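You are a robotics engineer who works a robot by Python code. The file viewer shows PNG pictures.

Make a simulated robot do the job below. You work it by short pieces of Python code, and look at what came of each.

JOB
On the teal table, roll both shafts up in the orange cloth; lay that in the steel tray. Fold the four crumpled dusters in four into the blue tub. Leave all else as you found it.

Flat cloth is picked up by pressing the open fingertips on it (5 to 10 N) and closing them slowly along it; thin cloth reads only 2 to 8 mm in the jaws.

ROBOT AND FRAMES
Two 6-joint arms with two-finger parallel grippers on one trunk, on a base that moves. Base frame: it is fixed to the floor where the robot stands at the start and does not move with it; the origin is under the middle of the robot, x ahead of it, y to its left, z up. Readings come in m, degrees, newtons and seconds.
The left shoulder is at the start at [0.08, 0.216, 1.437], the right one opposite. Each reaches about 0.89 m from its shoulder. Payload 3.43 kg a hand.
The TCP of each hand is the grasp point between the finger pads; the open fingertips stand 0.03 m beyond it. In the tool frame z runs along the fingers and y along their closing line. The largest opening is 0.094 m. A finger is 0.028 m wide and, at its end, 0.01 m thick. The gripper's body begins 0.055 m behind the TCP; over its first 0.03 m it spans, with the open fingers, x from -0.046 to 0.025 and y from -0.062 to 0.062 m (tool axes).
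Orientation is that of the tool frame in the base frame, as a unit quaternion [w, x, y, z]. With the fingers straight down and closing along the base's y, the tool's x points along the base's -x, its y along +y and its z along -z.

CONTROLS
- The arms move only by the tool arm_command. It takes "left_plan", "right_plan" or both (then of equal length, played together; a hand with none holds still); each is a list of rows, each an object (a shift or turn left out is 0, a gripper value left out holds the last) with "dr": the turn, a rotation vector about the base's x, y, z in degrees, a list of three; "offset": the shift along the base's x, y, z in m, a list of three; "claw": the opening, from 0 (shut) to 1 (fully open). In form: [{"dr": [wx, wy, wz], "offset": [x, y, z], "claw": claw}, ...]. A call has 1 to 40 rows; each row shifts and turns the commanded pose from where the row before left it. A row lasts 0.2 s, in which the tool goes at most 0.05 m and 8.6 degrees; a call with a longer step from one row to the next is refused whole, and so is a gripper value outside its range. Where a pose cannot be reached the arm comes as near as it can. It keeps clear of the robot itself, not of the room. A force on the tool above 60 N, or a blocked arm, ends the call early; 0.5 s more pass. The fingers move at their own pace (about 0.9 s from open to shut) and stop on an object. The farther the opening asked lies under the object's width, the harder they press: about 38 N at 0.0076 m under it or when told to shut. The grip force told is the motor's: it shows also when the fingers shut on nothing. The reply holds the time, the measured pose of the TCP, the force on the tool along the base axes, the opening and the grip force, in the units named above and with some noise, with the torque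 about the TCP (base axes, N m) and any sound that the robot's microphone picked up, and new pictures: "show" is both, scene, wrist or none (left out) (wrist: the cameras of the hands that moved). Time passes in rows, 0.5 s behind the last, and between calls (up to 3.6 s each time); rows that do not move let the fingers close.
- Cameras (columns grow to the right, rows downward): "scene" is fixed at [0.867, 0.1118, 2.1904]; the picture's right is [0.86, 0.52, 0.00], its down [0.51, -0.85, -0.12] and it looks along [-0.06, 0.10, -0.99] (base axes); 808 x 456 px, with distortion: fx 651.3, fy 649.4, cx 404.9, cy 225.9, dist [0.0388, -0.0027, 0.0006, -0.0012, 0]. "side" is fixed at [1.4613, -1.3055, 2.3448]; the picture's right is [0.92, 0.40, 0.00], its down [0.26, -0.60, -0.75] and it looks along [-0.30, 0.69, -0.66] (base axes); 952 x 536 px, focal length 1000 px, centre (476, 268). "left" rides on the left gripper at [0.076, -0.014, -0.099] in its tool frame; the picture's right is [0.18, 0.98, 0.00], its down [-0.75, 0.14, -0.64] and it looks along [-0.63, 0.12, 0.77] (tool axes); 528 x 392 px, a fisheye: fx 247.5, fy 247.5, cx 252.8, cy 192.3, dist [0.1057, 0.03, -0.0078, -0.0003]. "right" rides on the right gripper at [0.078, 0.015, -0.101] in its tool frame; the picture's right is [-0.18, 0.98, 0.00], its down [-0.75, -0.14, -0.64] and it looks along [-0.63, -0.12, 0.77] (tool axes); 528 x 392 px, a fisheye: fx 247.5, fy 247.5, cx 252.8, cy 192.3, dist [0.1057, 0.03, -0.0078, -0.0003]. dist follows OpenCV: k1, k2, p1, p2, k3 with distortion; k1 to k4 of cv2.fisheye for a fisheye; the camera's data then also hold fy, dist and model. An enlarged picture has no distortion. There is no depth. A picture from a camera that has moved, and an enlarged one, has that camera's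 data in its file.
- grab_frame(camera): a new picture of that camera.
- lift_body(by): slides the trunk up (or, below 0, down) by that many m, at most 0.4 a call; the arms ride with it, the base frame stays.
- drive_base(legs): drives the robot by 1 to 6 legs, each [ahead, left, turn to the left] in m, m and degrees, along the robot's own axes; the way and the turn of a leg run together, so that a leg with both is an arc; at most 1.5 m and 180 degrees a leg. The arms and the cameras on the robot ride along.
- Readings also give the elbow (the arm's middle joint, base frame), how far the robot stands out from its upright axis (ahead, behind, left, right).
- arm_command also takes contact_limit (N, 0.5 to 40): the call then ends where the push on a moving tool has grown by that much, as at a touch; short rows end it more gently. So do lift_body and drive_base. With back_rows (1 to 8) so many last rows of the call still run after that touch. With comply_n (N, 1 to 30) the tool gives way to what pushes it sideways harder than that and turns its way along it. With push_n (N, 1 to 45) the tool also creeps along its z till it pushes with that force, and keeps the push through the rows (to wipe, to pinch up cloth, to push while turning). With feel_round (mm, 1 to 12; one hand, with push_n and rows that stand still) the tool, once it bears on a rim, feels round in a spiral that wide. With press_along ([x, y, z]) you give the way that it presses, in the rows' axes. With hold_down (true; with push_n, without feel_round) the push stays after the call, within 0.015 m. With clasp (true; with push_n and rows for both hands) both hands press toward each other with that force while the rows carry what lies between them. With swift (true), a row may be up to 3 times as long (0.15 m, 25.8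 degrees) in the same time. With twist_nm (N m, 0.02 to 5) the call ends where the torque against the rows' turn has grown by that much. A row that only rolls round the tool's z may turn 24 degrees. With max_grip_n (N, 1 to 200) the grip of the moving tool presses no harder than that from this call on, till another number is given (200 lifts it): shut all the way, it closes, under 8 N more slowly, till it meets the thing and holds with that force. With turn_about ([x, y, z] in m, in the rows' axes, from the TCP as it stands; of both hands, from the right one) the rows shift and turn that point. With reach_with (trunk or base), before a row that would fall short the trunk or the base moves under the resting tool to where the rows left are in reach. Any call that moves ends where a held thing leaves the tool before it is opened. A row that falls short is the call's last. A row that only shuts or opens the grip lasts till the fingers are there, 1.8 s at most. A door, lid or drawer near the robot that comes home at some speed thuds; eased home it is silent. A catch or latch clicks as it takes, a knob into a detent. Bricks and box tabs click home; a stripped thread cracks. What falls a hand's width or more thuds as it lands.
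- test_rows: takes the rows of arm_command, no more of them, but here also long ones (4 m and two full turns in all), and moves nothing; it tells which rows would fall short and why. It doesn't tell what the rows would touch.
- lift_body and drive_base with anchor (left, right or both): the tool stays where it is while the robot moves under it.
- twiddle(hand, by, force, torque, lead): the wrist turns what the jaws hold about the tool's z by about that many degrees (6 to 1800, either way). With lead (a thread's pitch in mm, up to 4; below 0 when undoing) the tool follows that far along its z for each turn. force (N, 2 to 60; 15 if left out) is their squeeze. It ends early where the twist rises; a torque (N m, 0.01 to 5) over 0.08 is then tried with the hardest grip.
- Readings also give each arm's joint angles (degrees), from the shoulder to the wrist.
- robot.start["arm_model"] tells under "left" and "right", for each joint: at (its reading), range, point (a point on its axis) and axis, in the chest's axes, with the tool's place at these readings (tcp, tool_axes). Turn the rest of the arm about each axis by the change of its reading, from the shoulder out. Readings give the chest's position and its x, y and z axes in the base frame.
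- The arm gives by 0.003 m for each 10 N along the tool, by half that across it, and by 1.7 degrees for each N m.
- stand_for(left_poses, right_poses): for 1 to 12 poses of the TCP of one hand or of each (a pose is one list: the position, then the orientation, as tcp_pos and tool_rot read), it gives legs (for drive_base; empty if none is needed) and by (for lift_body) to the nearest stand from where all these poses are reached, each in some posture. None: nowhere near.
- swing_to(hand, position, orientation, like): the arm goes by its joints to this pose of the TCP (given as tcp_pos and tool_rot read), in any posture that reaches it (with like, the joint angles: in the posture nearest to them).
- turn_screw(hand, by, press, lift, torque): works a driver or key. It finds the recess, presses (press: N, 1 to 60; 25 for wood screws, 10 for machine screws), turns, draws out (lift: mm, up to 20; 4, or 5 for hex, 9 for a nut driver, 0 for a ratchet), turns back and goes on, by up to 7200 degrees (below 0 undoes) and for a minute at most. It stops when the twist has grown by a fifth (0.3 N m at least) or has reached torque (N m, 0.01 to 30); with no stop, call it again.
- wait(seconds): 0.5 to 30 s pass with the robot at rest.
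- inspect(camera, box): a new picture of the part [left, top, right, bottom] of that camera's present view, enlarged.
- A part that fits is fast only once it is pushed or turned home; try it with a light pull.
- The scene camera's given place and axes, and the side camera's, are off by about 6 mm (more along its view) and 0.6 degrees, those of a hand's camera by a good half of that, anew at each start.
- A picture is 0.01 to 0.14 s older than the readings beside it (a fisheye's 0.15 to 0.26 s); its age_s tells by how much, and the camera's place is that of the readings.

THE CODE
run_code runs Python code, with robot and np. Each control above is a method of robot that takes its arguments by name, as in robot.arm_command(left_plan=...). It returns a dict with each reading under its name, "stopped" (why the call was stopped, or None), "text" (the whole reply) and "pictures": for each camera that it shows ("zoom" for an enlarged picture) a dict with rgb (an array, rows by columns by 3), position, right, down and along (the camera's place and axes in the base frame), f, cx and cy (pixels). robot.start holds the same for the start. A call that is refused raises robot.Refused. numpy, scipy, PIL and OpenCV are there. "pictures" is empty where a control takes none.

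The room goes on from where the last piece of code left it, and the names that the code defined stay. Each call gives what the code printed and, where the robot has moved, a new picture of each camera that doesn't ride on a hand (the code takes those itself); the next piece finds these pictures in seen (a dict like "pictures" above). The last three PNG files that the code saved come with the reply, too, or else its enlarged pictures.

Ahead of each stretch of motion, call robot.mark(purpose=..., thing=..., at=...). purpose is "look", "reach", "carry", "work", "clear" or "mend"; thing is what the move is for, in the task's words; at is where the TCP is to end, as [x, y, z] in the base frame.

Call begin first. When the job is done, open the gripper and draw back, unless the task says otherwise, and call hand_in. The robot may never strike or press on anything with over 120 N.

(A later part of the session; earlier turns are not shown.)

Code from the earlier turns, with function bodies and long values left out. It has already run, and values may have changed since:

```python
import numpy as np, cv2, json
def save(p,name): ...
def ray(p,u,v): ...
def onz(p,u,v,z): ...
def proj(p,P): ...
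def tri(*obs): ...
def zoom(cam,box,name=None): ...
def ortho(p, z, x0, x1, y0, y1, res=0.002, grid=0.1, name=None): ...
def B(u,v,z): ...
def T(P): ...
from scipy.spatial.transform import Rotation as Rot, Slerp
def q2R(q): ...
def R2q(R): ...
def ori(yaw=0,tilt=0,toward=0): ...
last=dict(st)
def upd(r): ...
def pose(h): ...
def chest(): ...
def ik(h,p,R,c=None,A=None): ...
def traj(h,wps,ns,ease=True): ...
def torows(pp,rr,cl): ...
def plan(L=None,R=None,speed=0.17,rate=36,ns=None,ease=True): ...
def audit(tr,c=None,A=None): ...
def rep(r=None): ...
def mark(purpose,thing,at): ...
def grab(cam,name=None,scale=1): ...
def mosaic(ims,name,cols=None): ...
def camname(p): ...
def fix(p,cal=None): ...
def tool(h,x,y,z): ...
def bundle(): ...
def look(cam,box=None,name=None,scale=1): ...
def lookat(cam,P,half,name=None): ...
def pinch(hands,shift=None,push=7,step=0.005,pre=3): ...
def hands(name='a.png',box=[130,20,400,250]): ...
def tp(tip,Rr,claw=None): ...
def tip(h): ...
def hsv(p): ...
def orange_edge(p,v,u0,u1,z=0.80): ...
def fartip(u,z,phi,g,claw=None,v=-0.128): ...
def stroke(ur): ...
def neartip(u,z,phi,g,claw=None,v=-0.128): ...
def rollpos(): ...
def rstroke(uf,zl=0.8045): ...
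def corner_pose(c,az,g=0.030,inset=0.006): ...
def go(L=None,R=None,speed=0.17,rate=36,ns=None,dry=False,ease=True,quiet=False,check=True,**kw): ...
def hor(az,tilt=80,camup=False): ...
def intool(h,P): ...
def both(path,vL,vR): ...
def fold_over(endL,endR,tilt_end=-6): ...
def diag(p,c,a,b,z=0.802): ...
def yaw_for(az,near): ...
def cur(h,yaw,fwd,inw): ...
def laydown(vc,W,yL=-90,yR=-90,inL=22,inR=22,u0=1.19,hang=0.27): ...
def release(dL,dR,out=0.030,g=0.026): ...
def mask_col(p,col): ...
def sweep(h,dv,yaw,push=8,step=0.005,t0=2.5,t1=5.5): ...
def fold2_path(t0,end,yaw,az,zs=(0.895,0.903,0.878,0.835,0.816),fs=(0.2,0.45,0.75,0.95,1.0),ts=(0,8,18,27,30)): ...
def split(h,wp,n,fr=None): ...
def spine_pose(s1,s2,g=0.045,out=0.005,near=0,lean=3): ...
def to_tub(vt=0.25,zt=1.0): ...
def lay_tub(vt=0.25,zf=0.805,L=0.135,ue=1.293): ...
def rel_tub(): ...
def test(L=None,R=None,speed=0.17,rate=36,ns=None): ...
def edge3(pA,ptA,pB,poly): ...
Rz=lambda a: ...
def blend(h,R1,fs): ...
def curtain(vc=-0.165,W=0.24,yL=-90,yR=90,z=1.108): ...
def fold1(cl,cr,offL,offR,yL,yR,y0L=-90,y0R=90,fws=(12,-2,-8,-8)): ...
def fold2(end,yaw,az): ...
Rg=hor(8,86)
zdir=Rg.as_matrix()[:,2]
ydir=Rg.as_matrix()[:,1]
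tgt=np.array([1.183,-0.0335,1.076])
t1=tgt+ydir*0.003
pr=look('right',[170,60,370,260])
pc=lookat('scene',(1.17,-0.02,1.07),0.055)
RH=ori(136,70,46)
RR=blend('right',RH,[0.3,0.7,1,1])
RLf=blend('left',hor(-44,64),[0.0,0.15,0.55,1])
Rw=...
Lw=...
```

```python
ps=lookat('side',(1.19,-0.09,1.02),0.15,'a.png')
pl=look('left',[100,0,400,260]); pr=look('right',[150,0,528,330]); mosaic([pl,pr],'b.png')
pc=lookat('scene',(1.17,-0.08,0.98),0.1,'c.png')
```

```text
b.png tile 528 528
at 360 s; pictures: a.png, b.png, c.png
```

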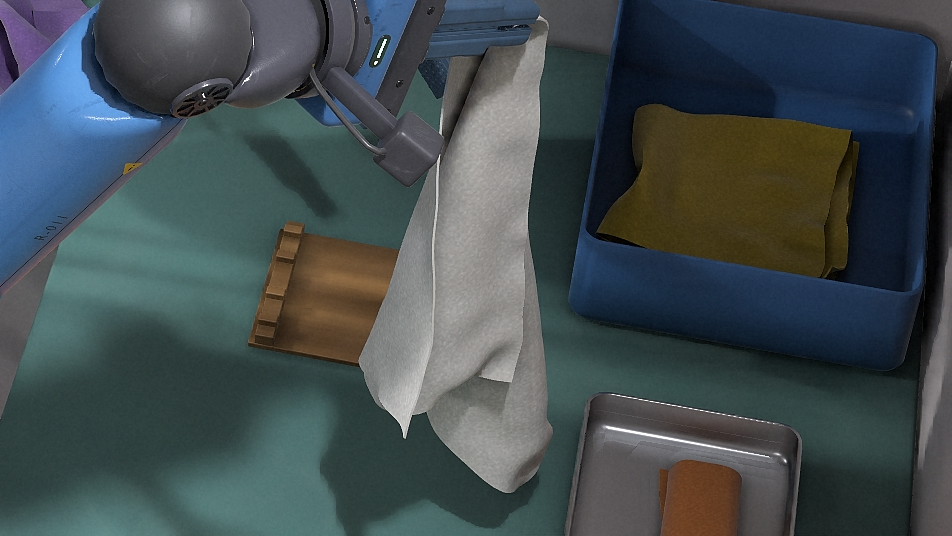

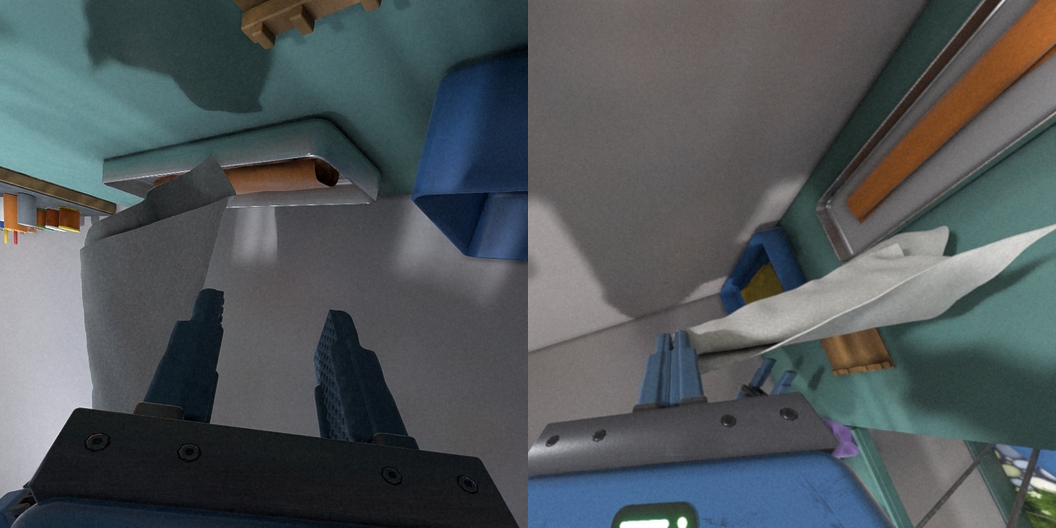

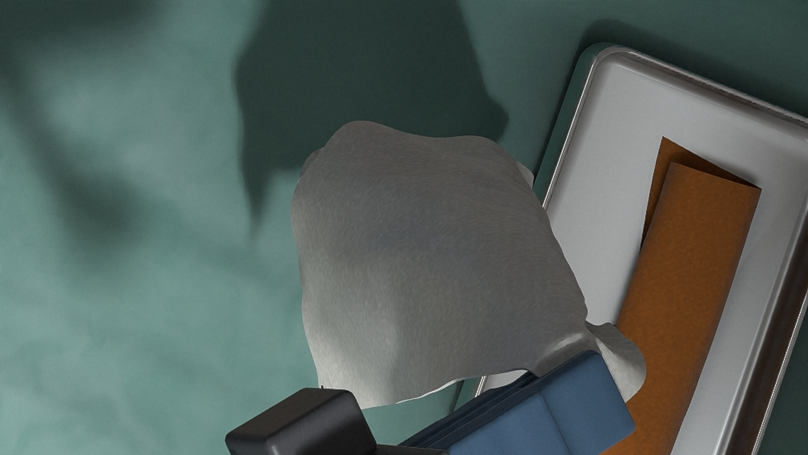

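```python
pr=look('right',[330,60,528,258],'b.png')
Rn=Rot.from_euler('z',-62,degrees=True)*ori(136,70,46)
Rw=[tp((1.205,-0.07,1.215),Rot.from_euler('z',-30,degrees=True)*ori(136,70,46)),tp((1.215,-0.04,1.22),Rn)]
test(None,Rw,0.12,rate=25)
print(last['right_joint angles'],last['left_joint angles'])
```

```text
[7 7] 14 every row is in reach
right jmin [ -45.    7.  123.  -55.  -90. -114.] jmax [  2.  20. 142.  44. -79. -58.] jend [-45.  20. 123. -55. -90. -58.] elbow vmax -0.135 zmin 1.042 wrist vmax 0.021 cam vmax -0.080 zmin 1.241
[1.5, 9.5, 0.0, 137.1, 43.9, -86.2, -114.0] [17.4, -15.7, 0.0, 116.7, 57.3, -70.1, -66.4]
at 360 s; pictures: scene, side, b.png
```

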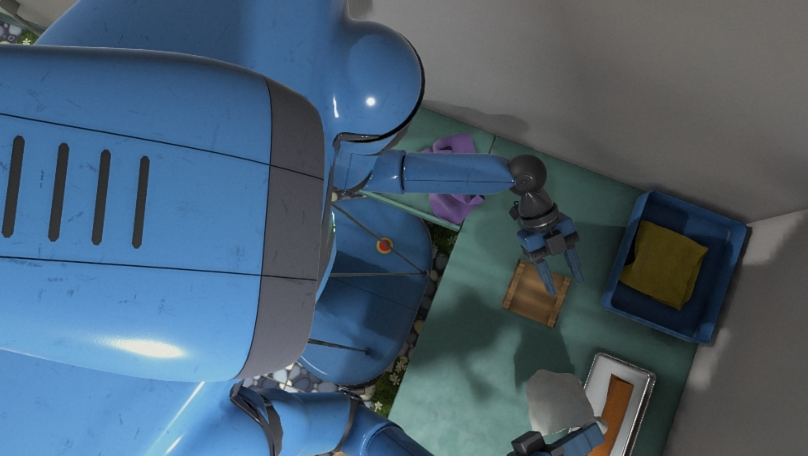

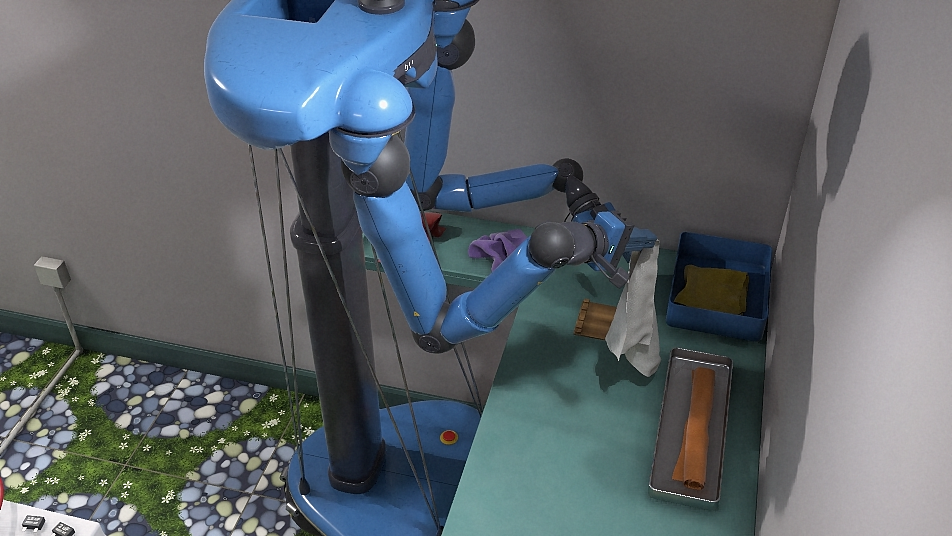

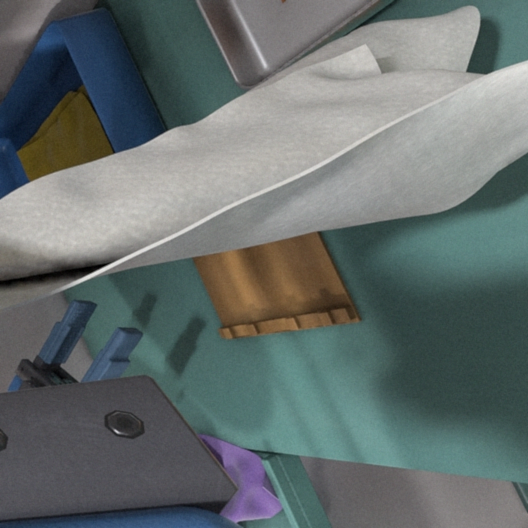

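```python
mark('mend','grey duster',Rw[-1][0])
go(R=Rw,speed=0.12,rate=25)
```

```text
left [1.1114 0.1341 0.9729] z [ 0.65 -0.62 -0.44] F [2.  1.  1.3] gap 0.0453 grip 0.1
right [ 1.1876 -0.0315  1.2297] z [ 0.9  -0.27 -0.34] F [-0.2  0.5  3.1] gap 0.002 grip 37.8
  > right joints allow a turn about the tool's z of: [230.0, -110.0]
at 363 s; pictures: scene, side
```

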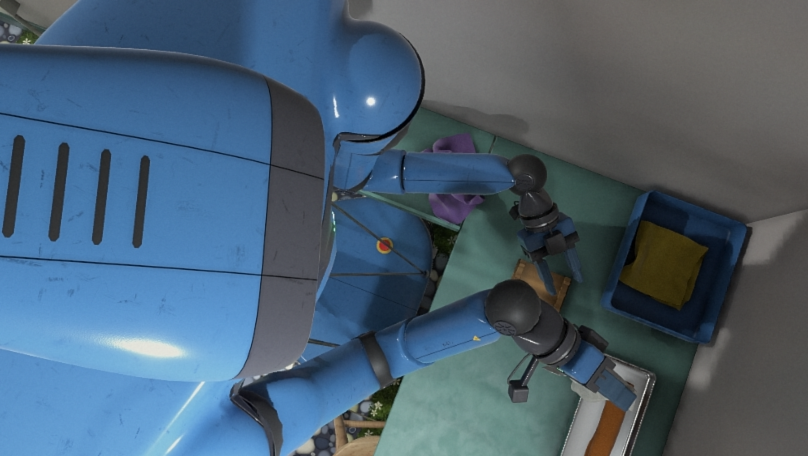

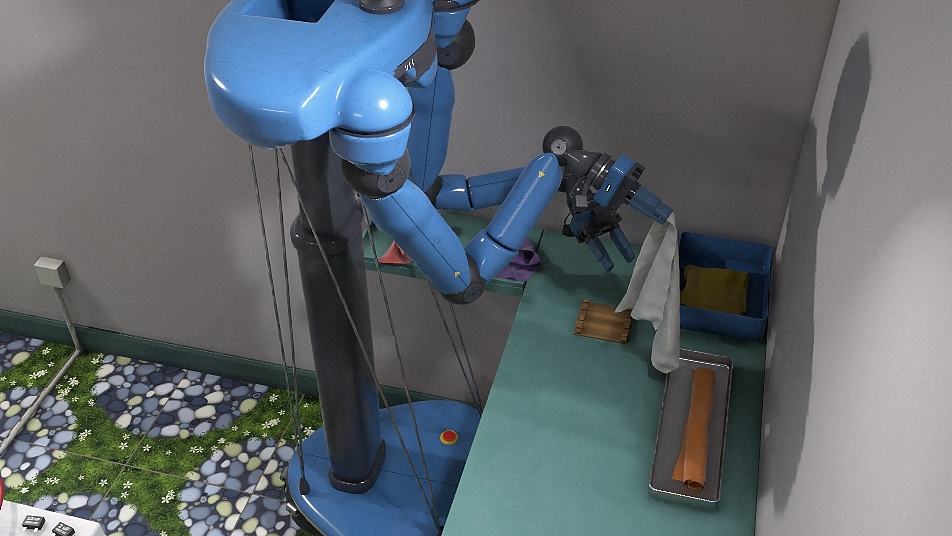

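```python
ps=lookat('side',(1.18,-0.02,0.97),0.11,'a.png')
pl=look('left',[60,0,400,280],'b.png')
pc=lookat('scene',(1.16,-0.02,0.96),0.1,'c.png')
```

```text
at 365 s; pictures: a.png, b.png, c.png
```

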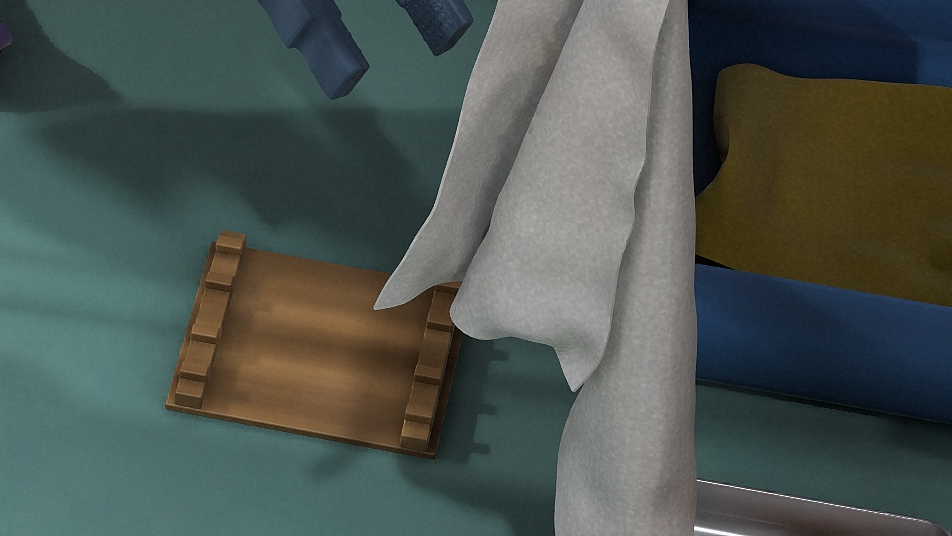

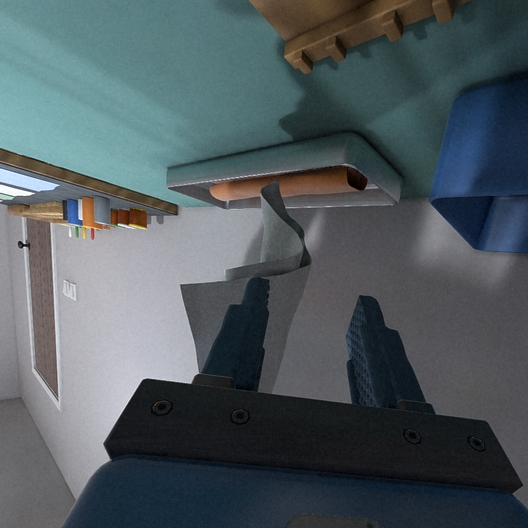

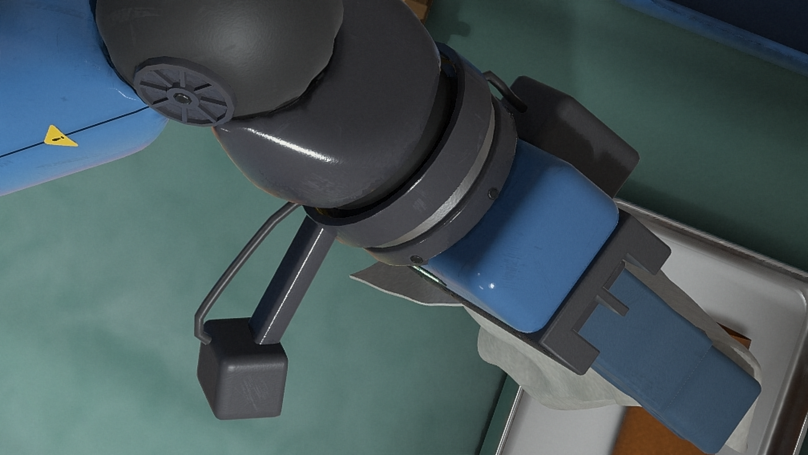

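```python
C,e=tri((ps,374,309),(pl,180,284),(pc,349,276)); print('C',C,e)
for q in [(400,303),(440,284)]: print('low',edge3(ps,q,pl,[(180,284),(230,281),(290,274),(310,263)]))
for q in [(400,263),(435,205),(455,135)]: print('up',edge3(ps,q,pl,[(180,284),(187,320),(196,365),(205,420)]))
```

```text
C [ 1.1425 -0.0465  0.9647] 0.0014536740517111467
low (array([ 1.1514, -0.039 ,  0.9627]), np.float64(0.00017679743009120548))
low (array([ 1.1651, -0.0177,  0.957 ]), np.float64(0.0001393491929176879))
up (array([ 1.1495, -0.0444,  0.9891]), np.float64(3.341817960693388e-06))
up (array([ 1.1604, -0.0463,  1.0248]), np.float64(0.0001897373342849715))
up (array([ 1.1642, -0.0379,  1.0557]), np.float64(0.0005362328385095943))
at 365 s; pictures: none, as the robot has not moved
```

```python
print(T(np.array(last['right_elbow'])) if 'right_elbow' in last else [k for k in last if 'elbow' in k])
for azg in (0,8):
    Rg=hor(azg,82); zdir=Rg.as_matrix()[:,2]; ydir=Rg.as_matrix()[:,1]
    tgt=np.array([1.165,-0.035,0.973])
    Lw=[tp((1.105,0.035,0.972),hor(-20,74),0.042),tp(tgt-zdir*0.06,Rg),tp(tgt-zdir*0.035,Rg),tp(tgt,Rg)]
    test(Lw,None,0.15); print(ik('left',*Lw[1][:2])['wrist'],ik('right',*pose('right'))['elbow'])
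```

```text
[ 0.8463 -0.1351  1.069 ]
[4 3 1 2] 10 every row is in reach
left jmin [-58. -29. 101. -79. -70. -67.] jmax [ 17.  -9. 122.  57. -19.  82.] jend [-48.  -9. 101. -78. -49.  81.] elbow vmax 0.265 zmin 1.034 wrist vmax 0.262 cam vmax 0.209 zmin 0.916
[ 0.8729 -0.035   1.014 ] [ 0.8467 -0.1343  1.069 ]
[4 5 1 2] 12 left hand would fall short: row 9 (row 9: the arm would meet the other arm; short by 0.006 m and 5.0 degrees; another posture of the arm reaches the last pose; with reach_with the robot looks for a place from which the rows are in reach)
left jmin [-62. -29.  97. -80. -70. -67.] jmax [ 17.  -5. 122.  57. -19.  84.] jend [-52.  -5.  97. -80. -60.  83.] elbow vmax 0.262 zmin 1.033 wrist vmax 0.262 cam vmax 0.209 zmin 0.916
[ 0.8757 -0.0756  1.014 ] [ 0.8467 -0.1343  1.069 ]
at 365 s; pictures: scene, side
```

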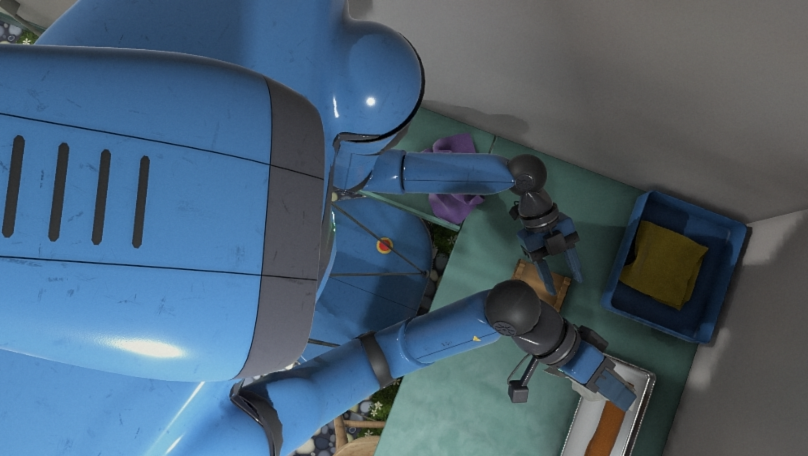

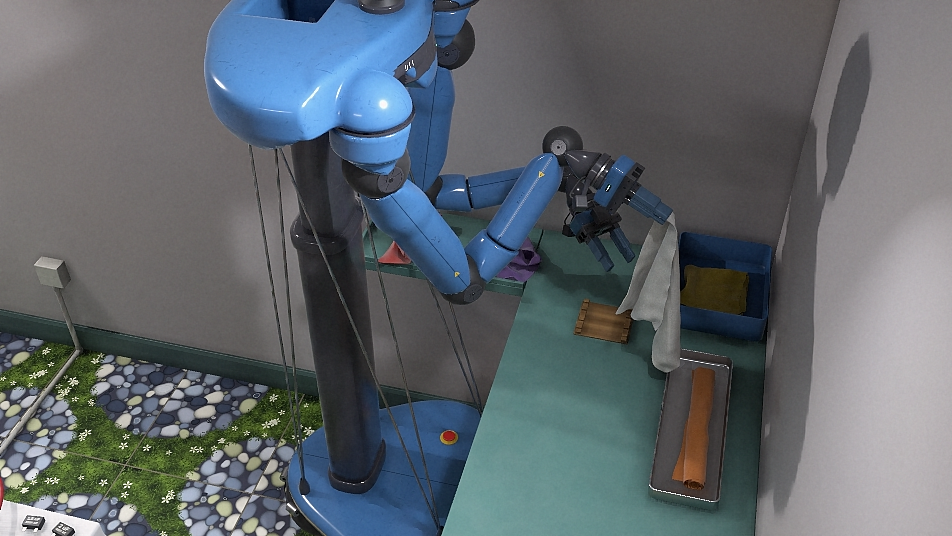

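```python
Rg=hor(-3,80); zdir=Rg.as_matrix()[:,2]; ydir=Rg.as_matrix()[:,1]
tgt=np.array([1.165,-0.035,0.973])
Lw=[tp((1.115,0.035,0.972),hor(-22,72),0.042),tp(tgt-zdir*0.043,Rg),tp(tgt-zdir*0.032,Rg)]
test(Lw,None,0.15)
mark('mend','grey duster',tp(tgt,Rg)[0])
go(L=Lw,speed=[0.15,0.13,0.06])
pl=look('left',[150,60,390,300]); ps=lookat('side',(1.16,-0.03,0.97),0.06); mosaic([pl,ps],'a.png')
```

```text
[4 3 1] 8 every row is in reach
left jmin [-53. -27. 108. -74. -70. -67.] jmax [ 17. -14. 122.  57. -22.  77.] jend [-51. -14. 108. -74. -49.  76.] elbow vmax 0.252 zmin 1.037 wrist vmax 0.262 cam vmax 0.209 zmin 0.926
left [ 1.1036 -0.0317  0.9842] z [ 0.98 -0.05 -0.17] F [2.7 1.3 0.9] gap 0.0425 grip 0.0
right [ 1.1874 -0.0313  1.2302] z [ 0.9  -0.26 -0.34] F [-1.2  0.7  5.5] gap 0.002 grip 37.4
  > left joints allow a turn about the tool's z of: [240.0, -90.0]
a.png tile 952 536
at 367 s; pictures: scene, side, a.png
```

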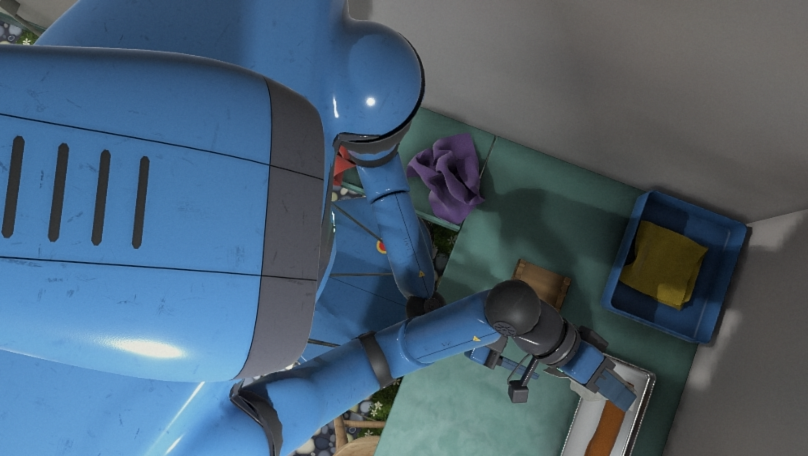

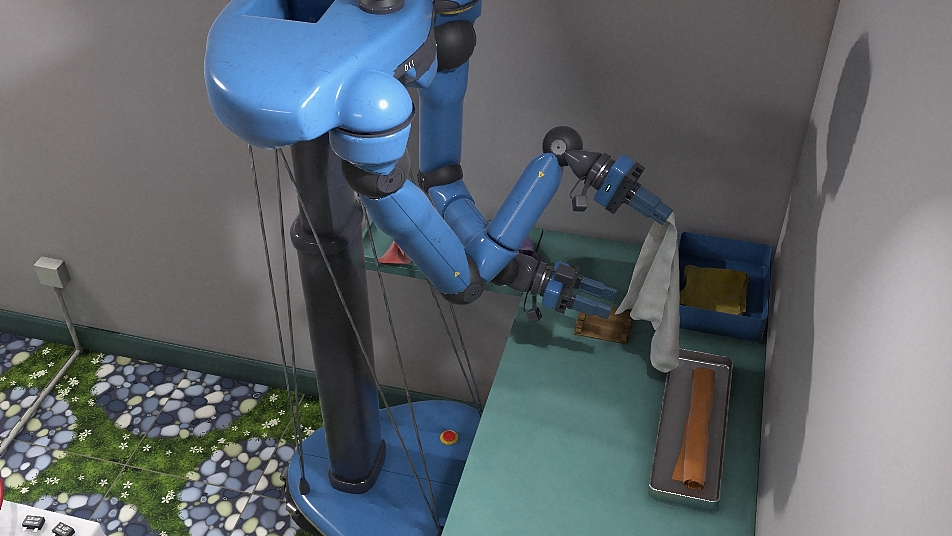

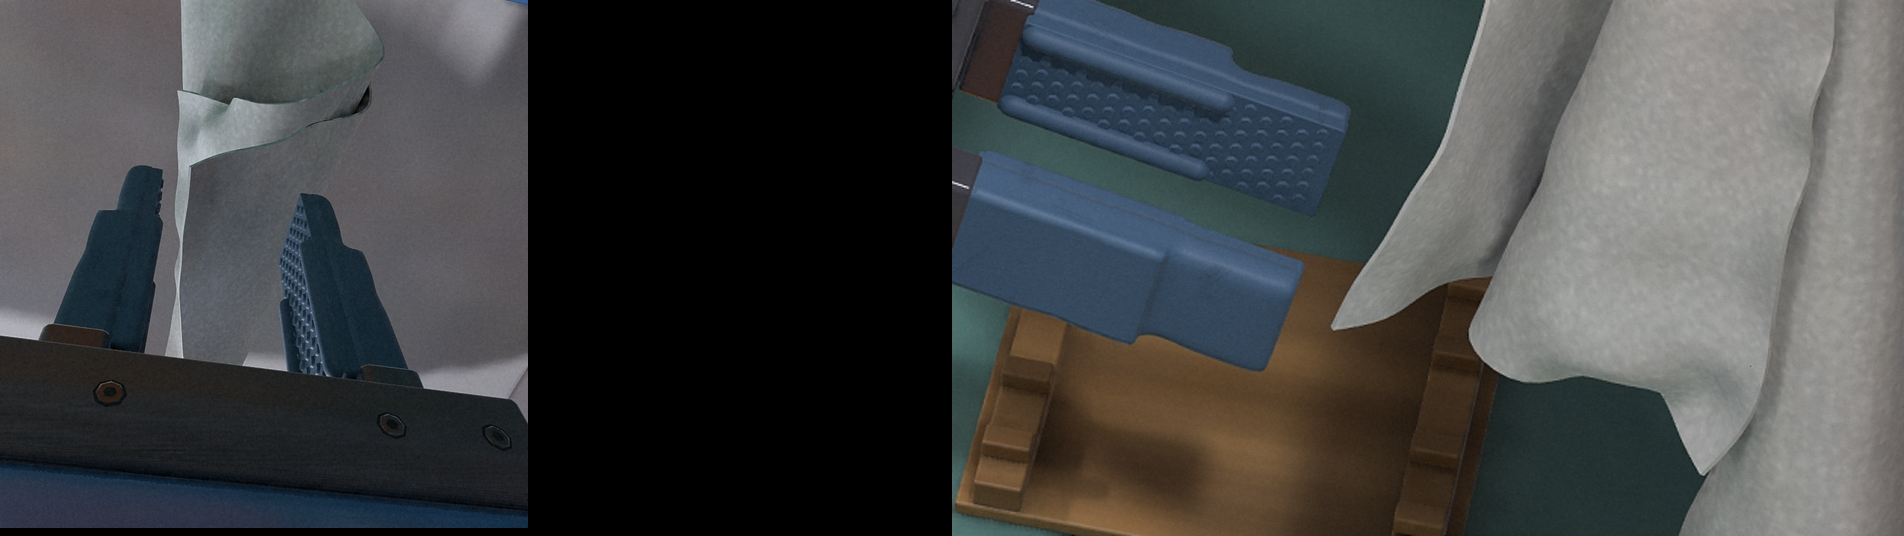

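```python
t1=tgt+np.array([0,0.002,0.001])
go(L=[tp(t1-zdir*0.016,Rg),tp(t1,Rg),tp(t1+zdir*0.001+ydir*0.003,Rg,0.02),tp(t1+zdir*0.002+ydir*0.005,Rg,0.0),tp(t1+zdir*0.002+ydir*0.005,Rg)],ns=[1,2,2,2,2])
pl=look('left',[150,60,390,300]); ps=lookat('side',(1.16,-0.03,0.97),0.06); mosaic([pl,ps],'a.png')
```

```text
left [ 1.1375 -0.0274  0.9783] z [ 0.98 -0.05 -0.18] F [3.1 0.2 1.3] gap 0.002 grip 37.5
right [ 1.1875 -0.0319  1.2301] z [ 0.9  -0.26 -0.34] F [-0.9  0.2  5.1] gap 0.002 grip 37.8
  > left joints allow a turn about the tool's z of: [240.0, -90.0]
a.png tile 952 536
at 370 s; pictures: scene, side, a.png
```

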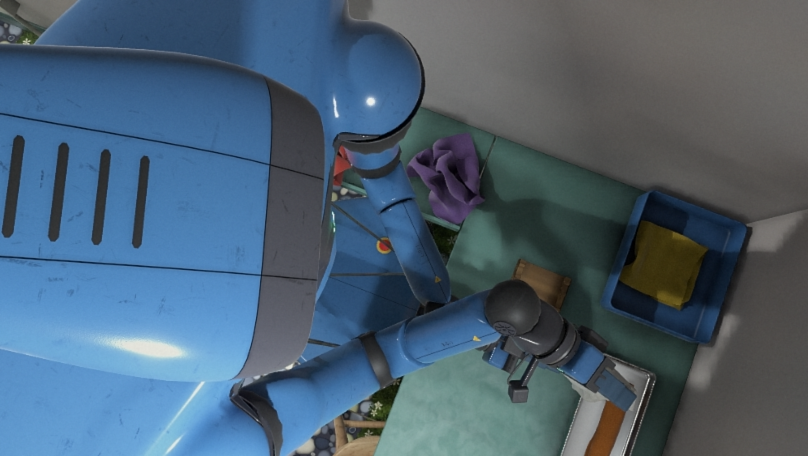

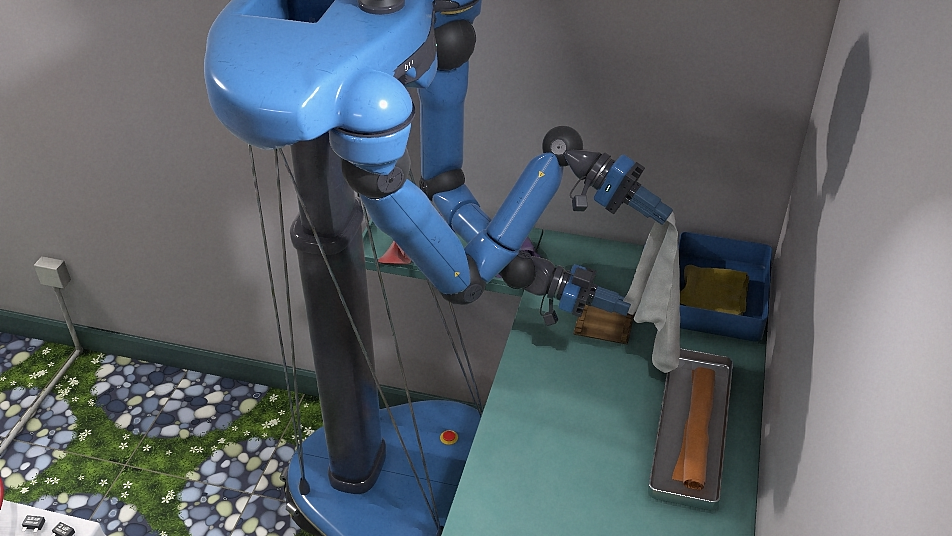

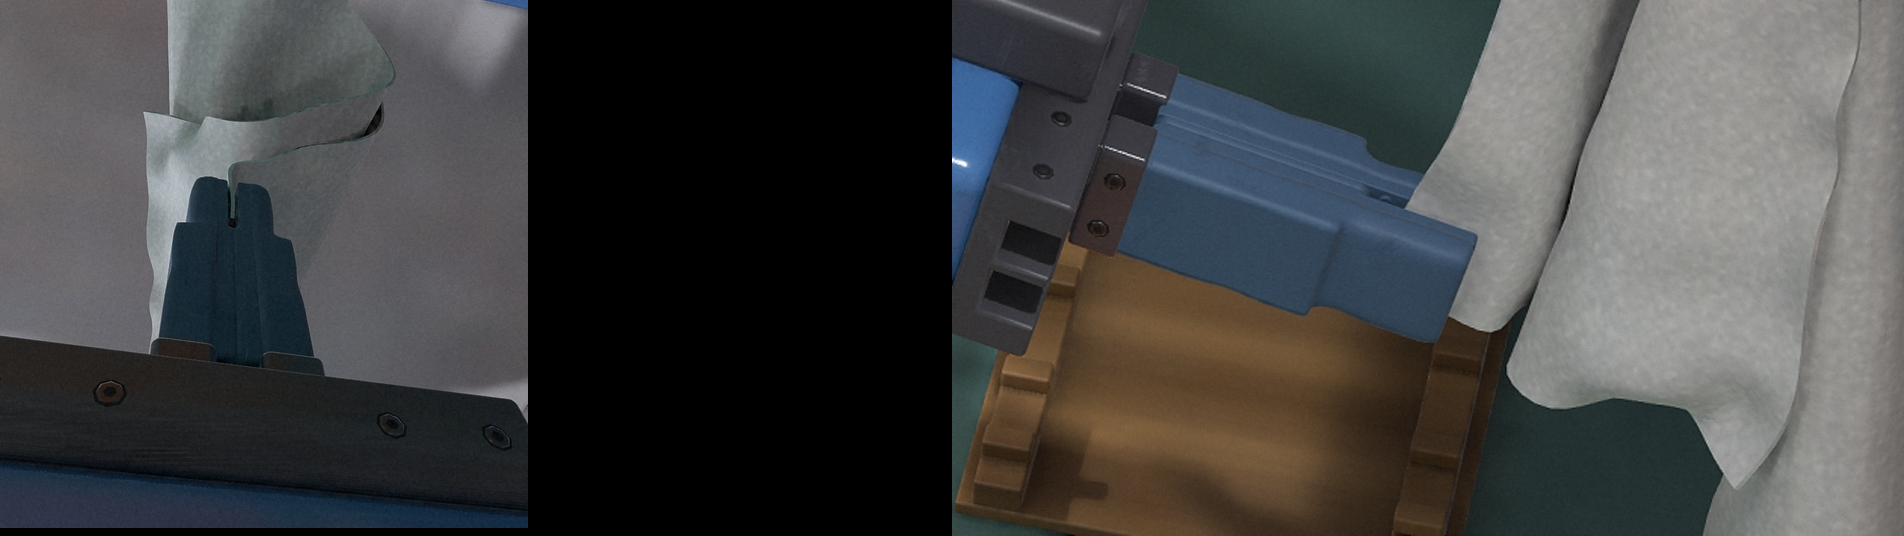

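```python
def curtain(vc=-0.165,W=0.24,yL=-90,yR=90,z=1.108):
    tl,tr_=tip('left'),tip('right'); out=[]
    for h,t,y,sg in (('left',tl,yL,1),('right',tr_,yR,-1)):
        hi=t[2]>=max(tl[2],tr_[2]); e=np.array([1.19,vc+sg*W/2,z])
        Rs=blend(h,cur(h,y,46,22),[0.4,0.78,1] if (hi and h=='right') else ([0.25,0.65,1] if hi or h=='left' else [0.35,0.72,1]))
        out.append([tp(t+(e-t)*np.array([f,f,g]),R_) for f,g,R_ in zip((0.42,0.82,1),(0.12,0.62,1) if hi else (0.42,0.85,1),Rs)])
    return out
def dists(Lw,Rw,speed=0.15):
    tr,n_=plan(Lw,Rw,speed,36,None,True)
    print([round(float(np.linalg.norm((a+ra.apply([0,0,0.03]))-(b+rb.apply([0,0,0.03])))),3) for a,ra,b,rb in zip(tr['left'][0],tr['left'][1],tr['right'][0],tr['right'][1])])
Lw,Rw=curtain(W=0.25,z=1.112); test(Lw,Rw,0.15); dists(Lw,Rw)
mark('work','grey duster',Rw[-1][0])
go(L=Lw,R=Rw,speed=[0.15,0.15,0.1])
pl,pr=hands('b.png',[100,0,430,300])
ps=lookat('side',(1.19,-0.165,0.98),0.2,'a.png')
```

```text
[4 5 5] 14 every row is in reach
left jmin [-45. -12. 104. -72. -90. -73.] jmax [-25.   9. 131.   4. -39.  74.] jend [-25.   9. 130.   4. -90. -73.] elbow vmax 0.211 zmin 1.033 wrist vmax 0.052 cam vmax 0.079 zmin 0.921
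right jmin [ -45.    8.  123.  -56. -101. -102.] jmax [ 24.  20. 144.  39. -90. -58.] jend [  24.    9.  131.   39. -101. -102.] elbow vmax -0.135 zmin 1.043 wrist vmax 0.022 cam vmax -0.079 zmin 1.165
[0.252, 0.239, 0.225, 0.215, 0.21, 0.206, 0.204, 0.205, 0.21, 0.216, 0.224, 0.231, 0.239, 0.245, 0.25]
left [ 1.1704 -0.0285  1.1312] z [ 0.67 -0.37 -0.64] F [ 0.8 -0.6  0.5] gap 0.002 grip 38.0
right [ 1.17   -0.3015  1.1313] z [ 0.67  0.37 -0.65] F [-2.   1.9  3.3] gap 0.002 grip 38.1
  > left joints allow a turn about the tool's z of: [100.0, -240.0]
  > right joints allow a turn about the tool's z of: [270.0, -70.0]
b.png tile 528 528
at 375 s; pictures: scene, side, b.png, a.png
```

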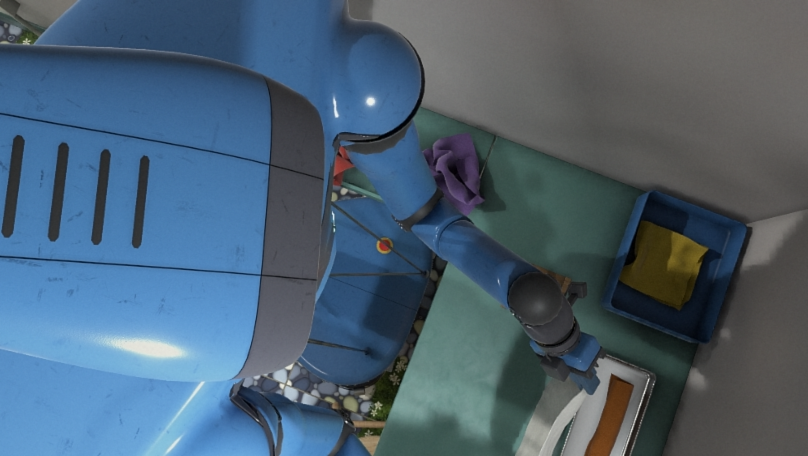

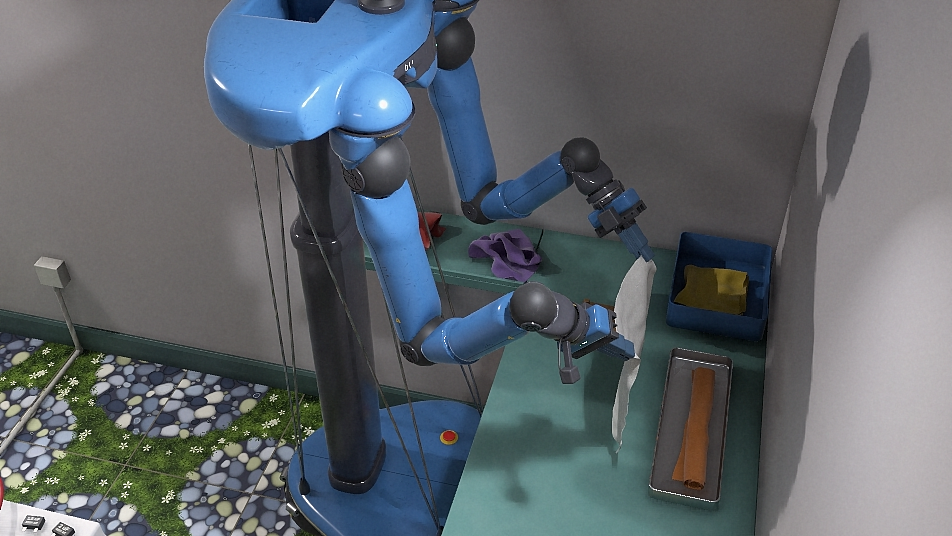

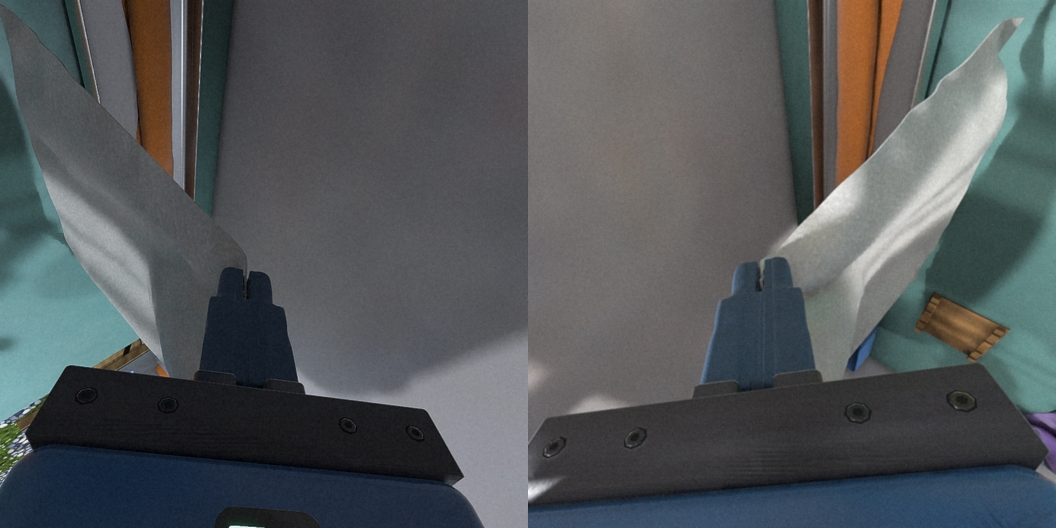

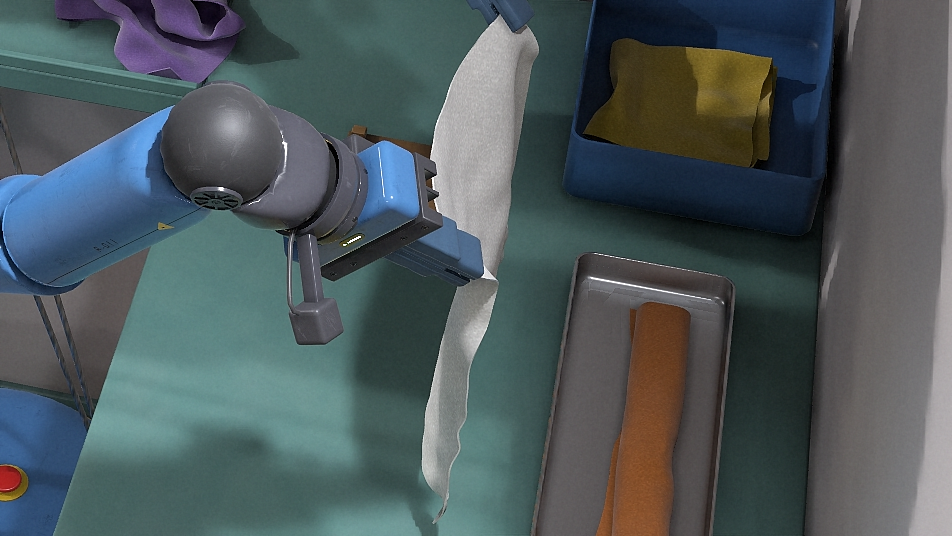

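```python
Lw,Rw=laydown(-0.165,0.26,yL=-90,yR=90,hang=0.274)
test(Lw,Rw,0.14)
mark('work','grey duster',Rw[-1][0])
go(L=Lw,R=Rw,speed=0.14)
pl,pr=hands('b.png',[60,0,460,330])
ps=lookat('side',(1.12,-0.165,0.84),0.17,'a.png')
pc=lookat('scene',(1.12,-0.1,0.82),0.14,'c.png')
```

```text
[1 3 3 3] 10 every row is in reach
left jmin [-32. -15. 128.   4. -90. -74.] jmax [-24.   9. 130.   7. -81. -62.] jend [-32. -15. 128.   7. -82. -62.] elbow vmax 0.214 zmin 1.033 wrist vmax 0.053 cam vmax 0.084 zmin 1.009
right jmin [  24.  -14.  128.   32. -104. -117.] jmax [  33.    9.  131.   38.  -98. -102.] jend [  33.  -14.  128.   32. -104. -117.] elbow vmax -0.217 zmin 1.033 wrist vmax -0.378 cam vmax -0.412 zmin 1.009
left [ 1.0231 -0.0234  0.9562] z [ 0.37 -0.37 -0.85] F [1.  0.3 0.6] gap 0.002 grip 38.0
right [ 1.0236 -0.3059  0.9559] z [ 0.37  0.38 -0.85] F [-0.6  0.4  3.8] gap 0.002 grip 38.1
  > left joints allow a turn about the tool's z of: [110.0, -230.0]
  > right joints allow a turn about the tool's z of: [290.0, -50.0]
b.png tile 528 528
at 378 s; pictures: scene, side, b.png, a.png, c.png
```

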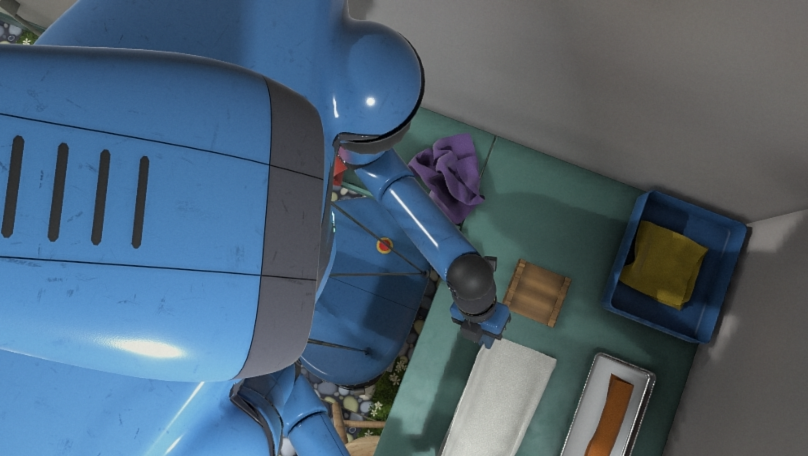

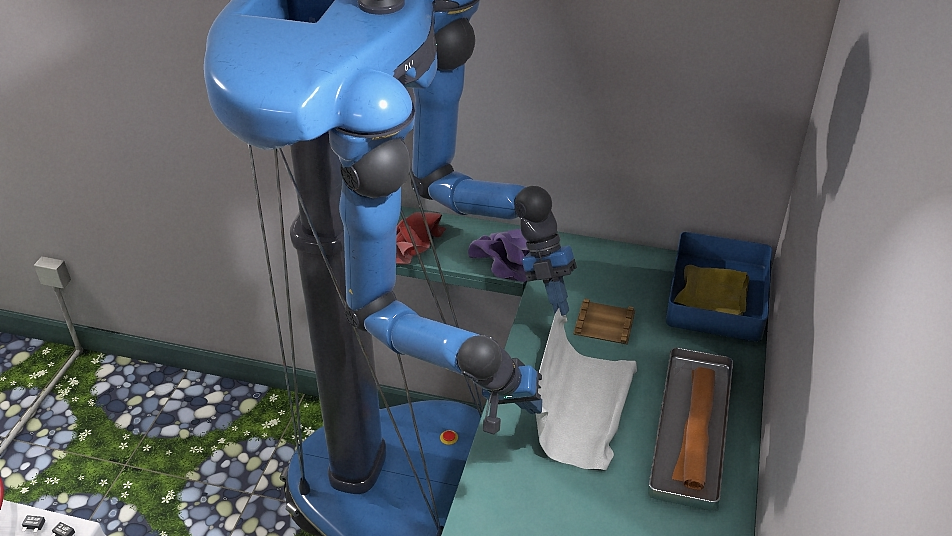

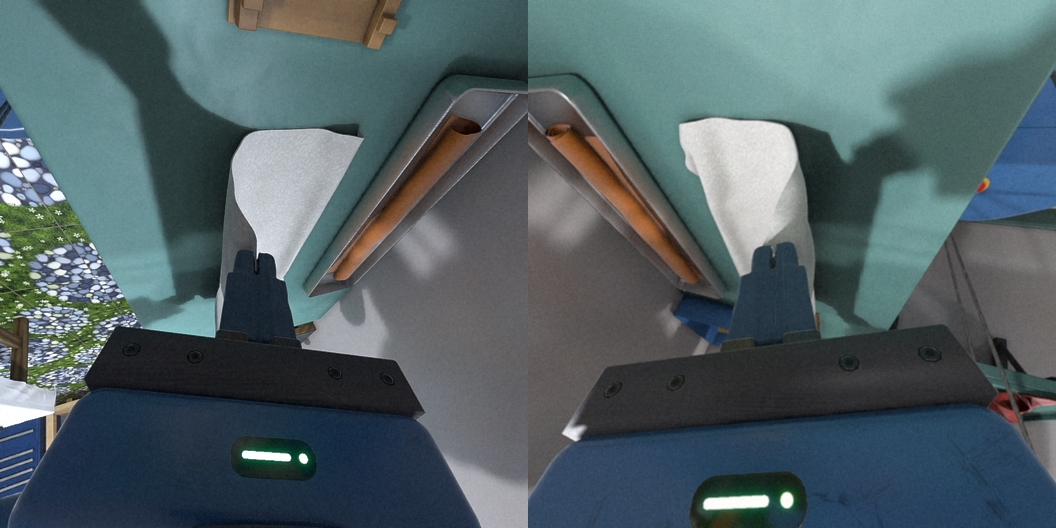

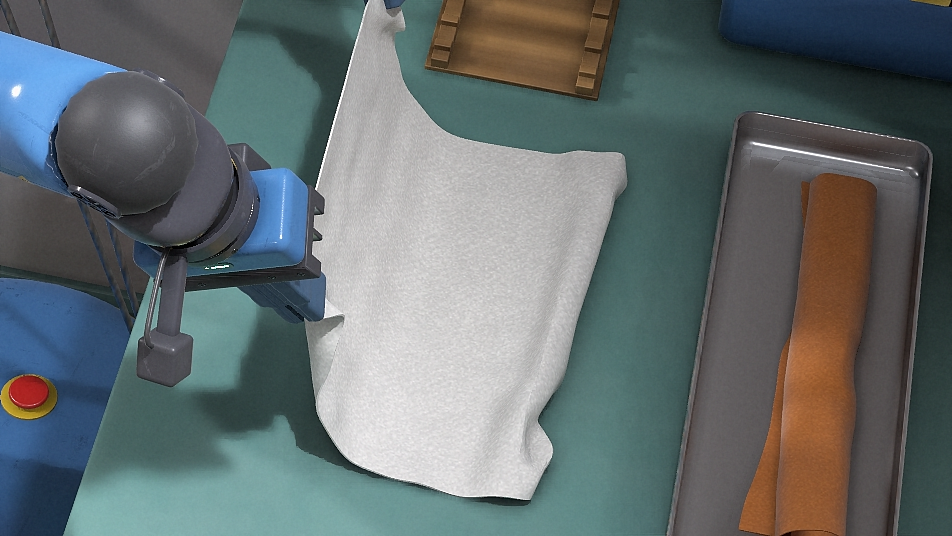

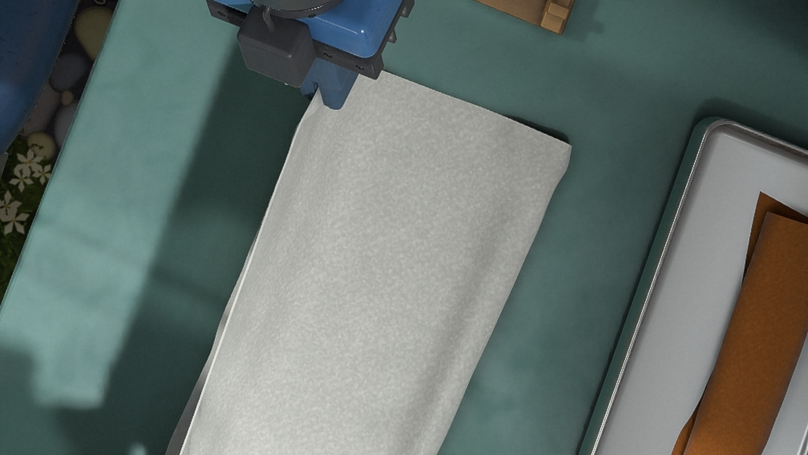

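```python
def pair(path,vc=-0.165,W=0.26,yL=-90,yR=90,inw=22):
    return [tp((u,vc+W/2,z),cur('left',yL,t,inw)) for u,z,t in path],[tp((u,vc-W/2,z),cur('right',yR,t,inw)) for u,z,t in path]
Lw,Rw=pair([(1.10,1.0,34),(1.18,1.08,44),(1.222,1.118,47)])
test(Lw,Rw,0.14)
mark('mend','grey duster',Rw[-1][0])
go(L=Lw,R=Rw,speed=[0.15,0.15,0.07])
```

```text
[4 4 2] 10 every row is in reach
left jmin [-32. -15. 126.   5. -88. -75.] jmax [-22.  13. 131.   7. -82. -62.] jend [-22.  13. 126.   6. -88. -75.] elbow vmax 0.213 zmin 1.033 wrist vmax 0.053 cam vmax 0.084 zmin 1.009
right jmin [  23.  -14.  126.   32. -104. -117.] jmax [  33.   13.  131.   38.  -99. -102.] jend [  23.   13.  126.   38.  -99. -102.] elbow vmax -0.218 zmin 1.033 wrist vmax -0.383 cam vmax -0.416 zmin 1.008
left [ 1.2021 -0.0234  1.1378] z [ 0.68 -0.38 -0.63] F [ 2.5  0.5 -0.1] gap 0.002 grip 38.2
right [ 1.2017 -0.3059  1.1373] z [ 0.68  0.38 -0.63] F [-3.4  0.4  2.5] gap 0.002 grip 37.9
  > left joints allow a turn about the tool's z of: [90.0, -240.0]
  > right joints allow a turn about the tool's z of: [270.0, -70.0]
at 381 s; pictures: scene, side
```

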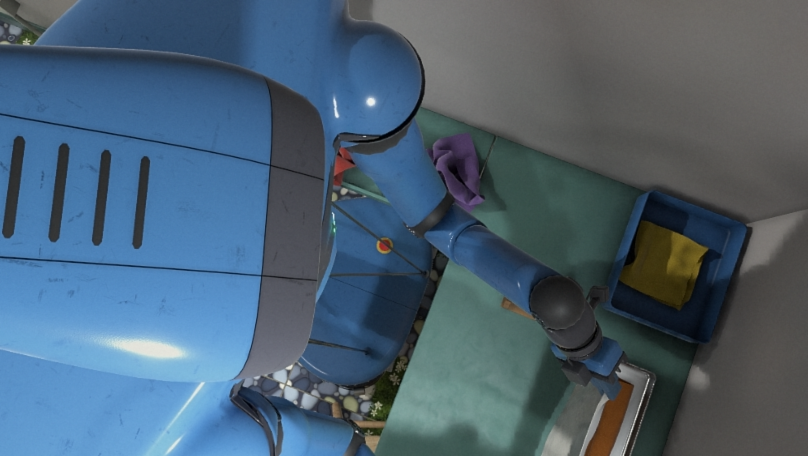

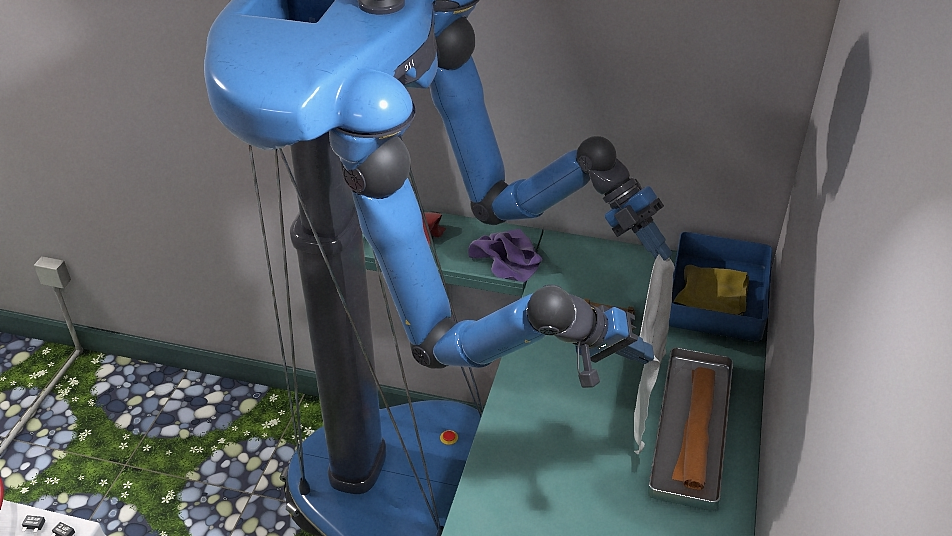

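```python
pl,pr=hands('b.png',[0,0,528,300])
ps=lookat('side',(1.2,-0.2,0.9),0.16,'a.png')
pc=lookat('scene',(1.2,-0.1,0.85),0.12,'c.png')
```

```text
b.png tile 528 528
at 383 s; pictures: b.png, a.png, c.png
```

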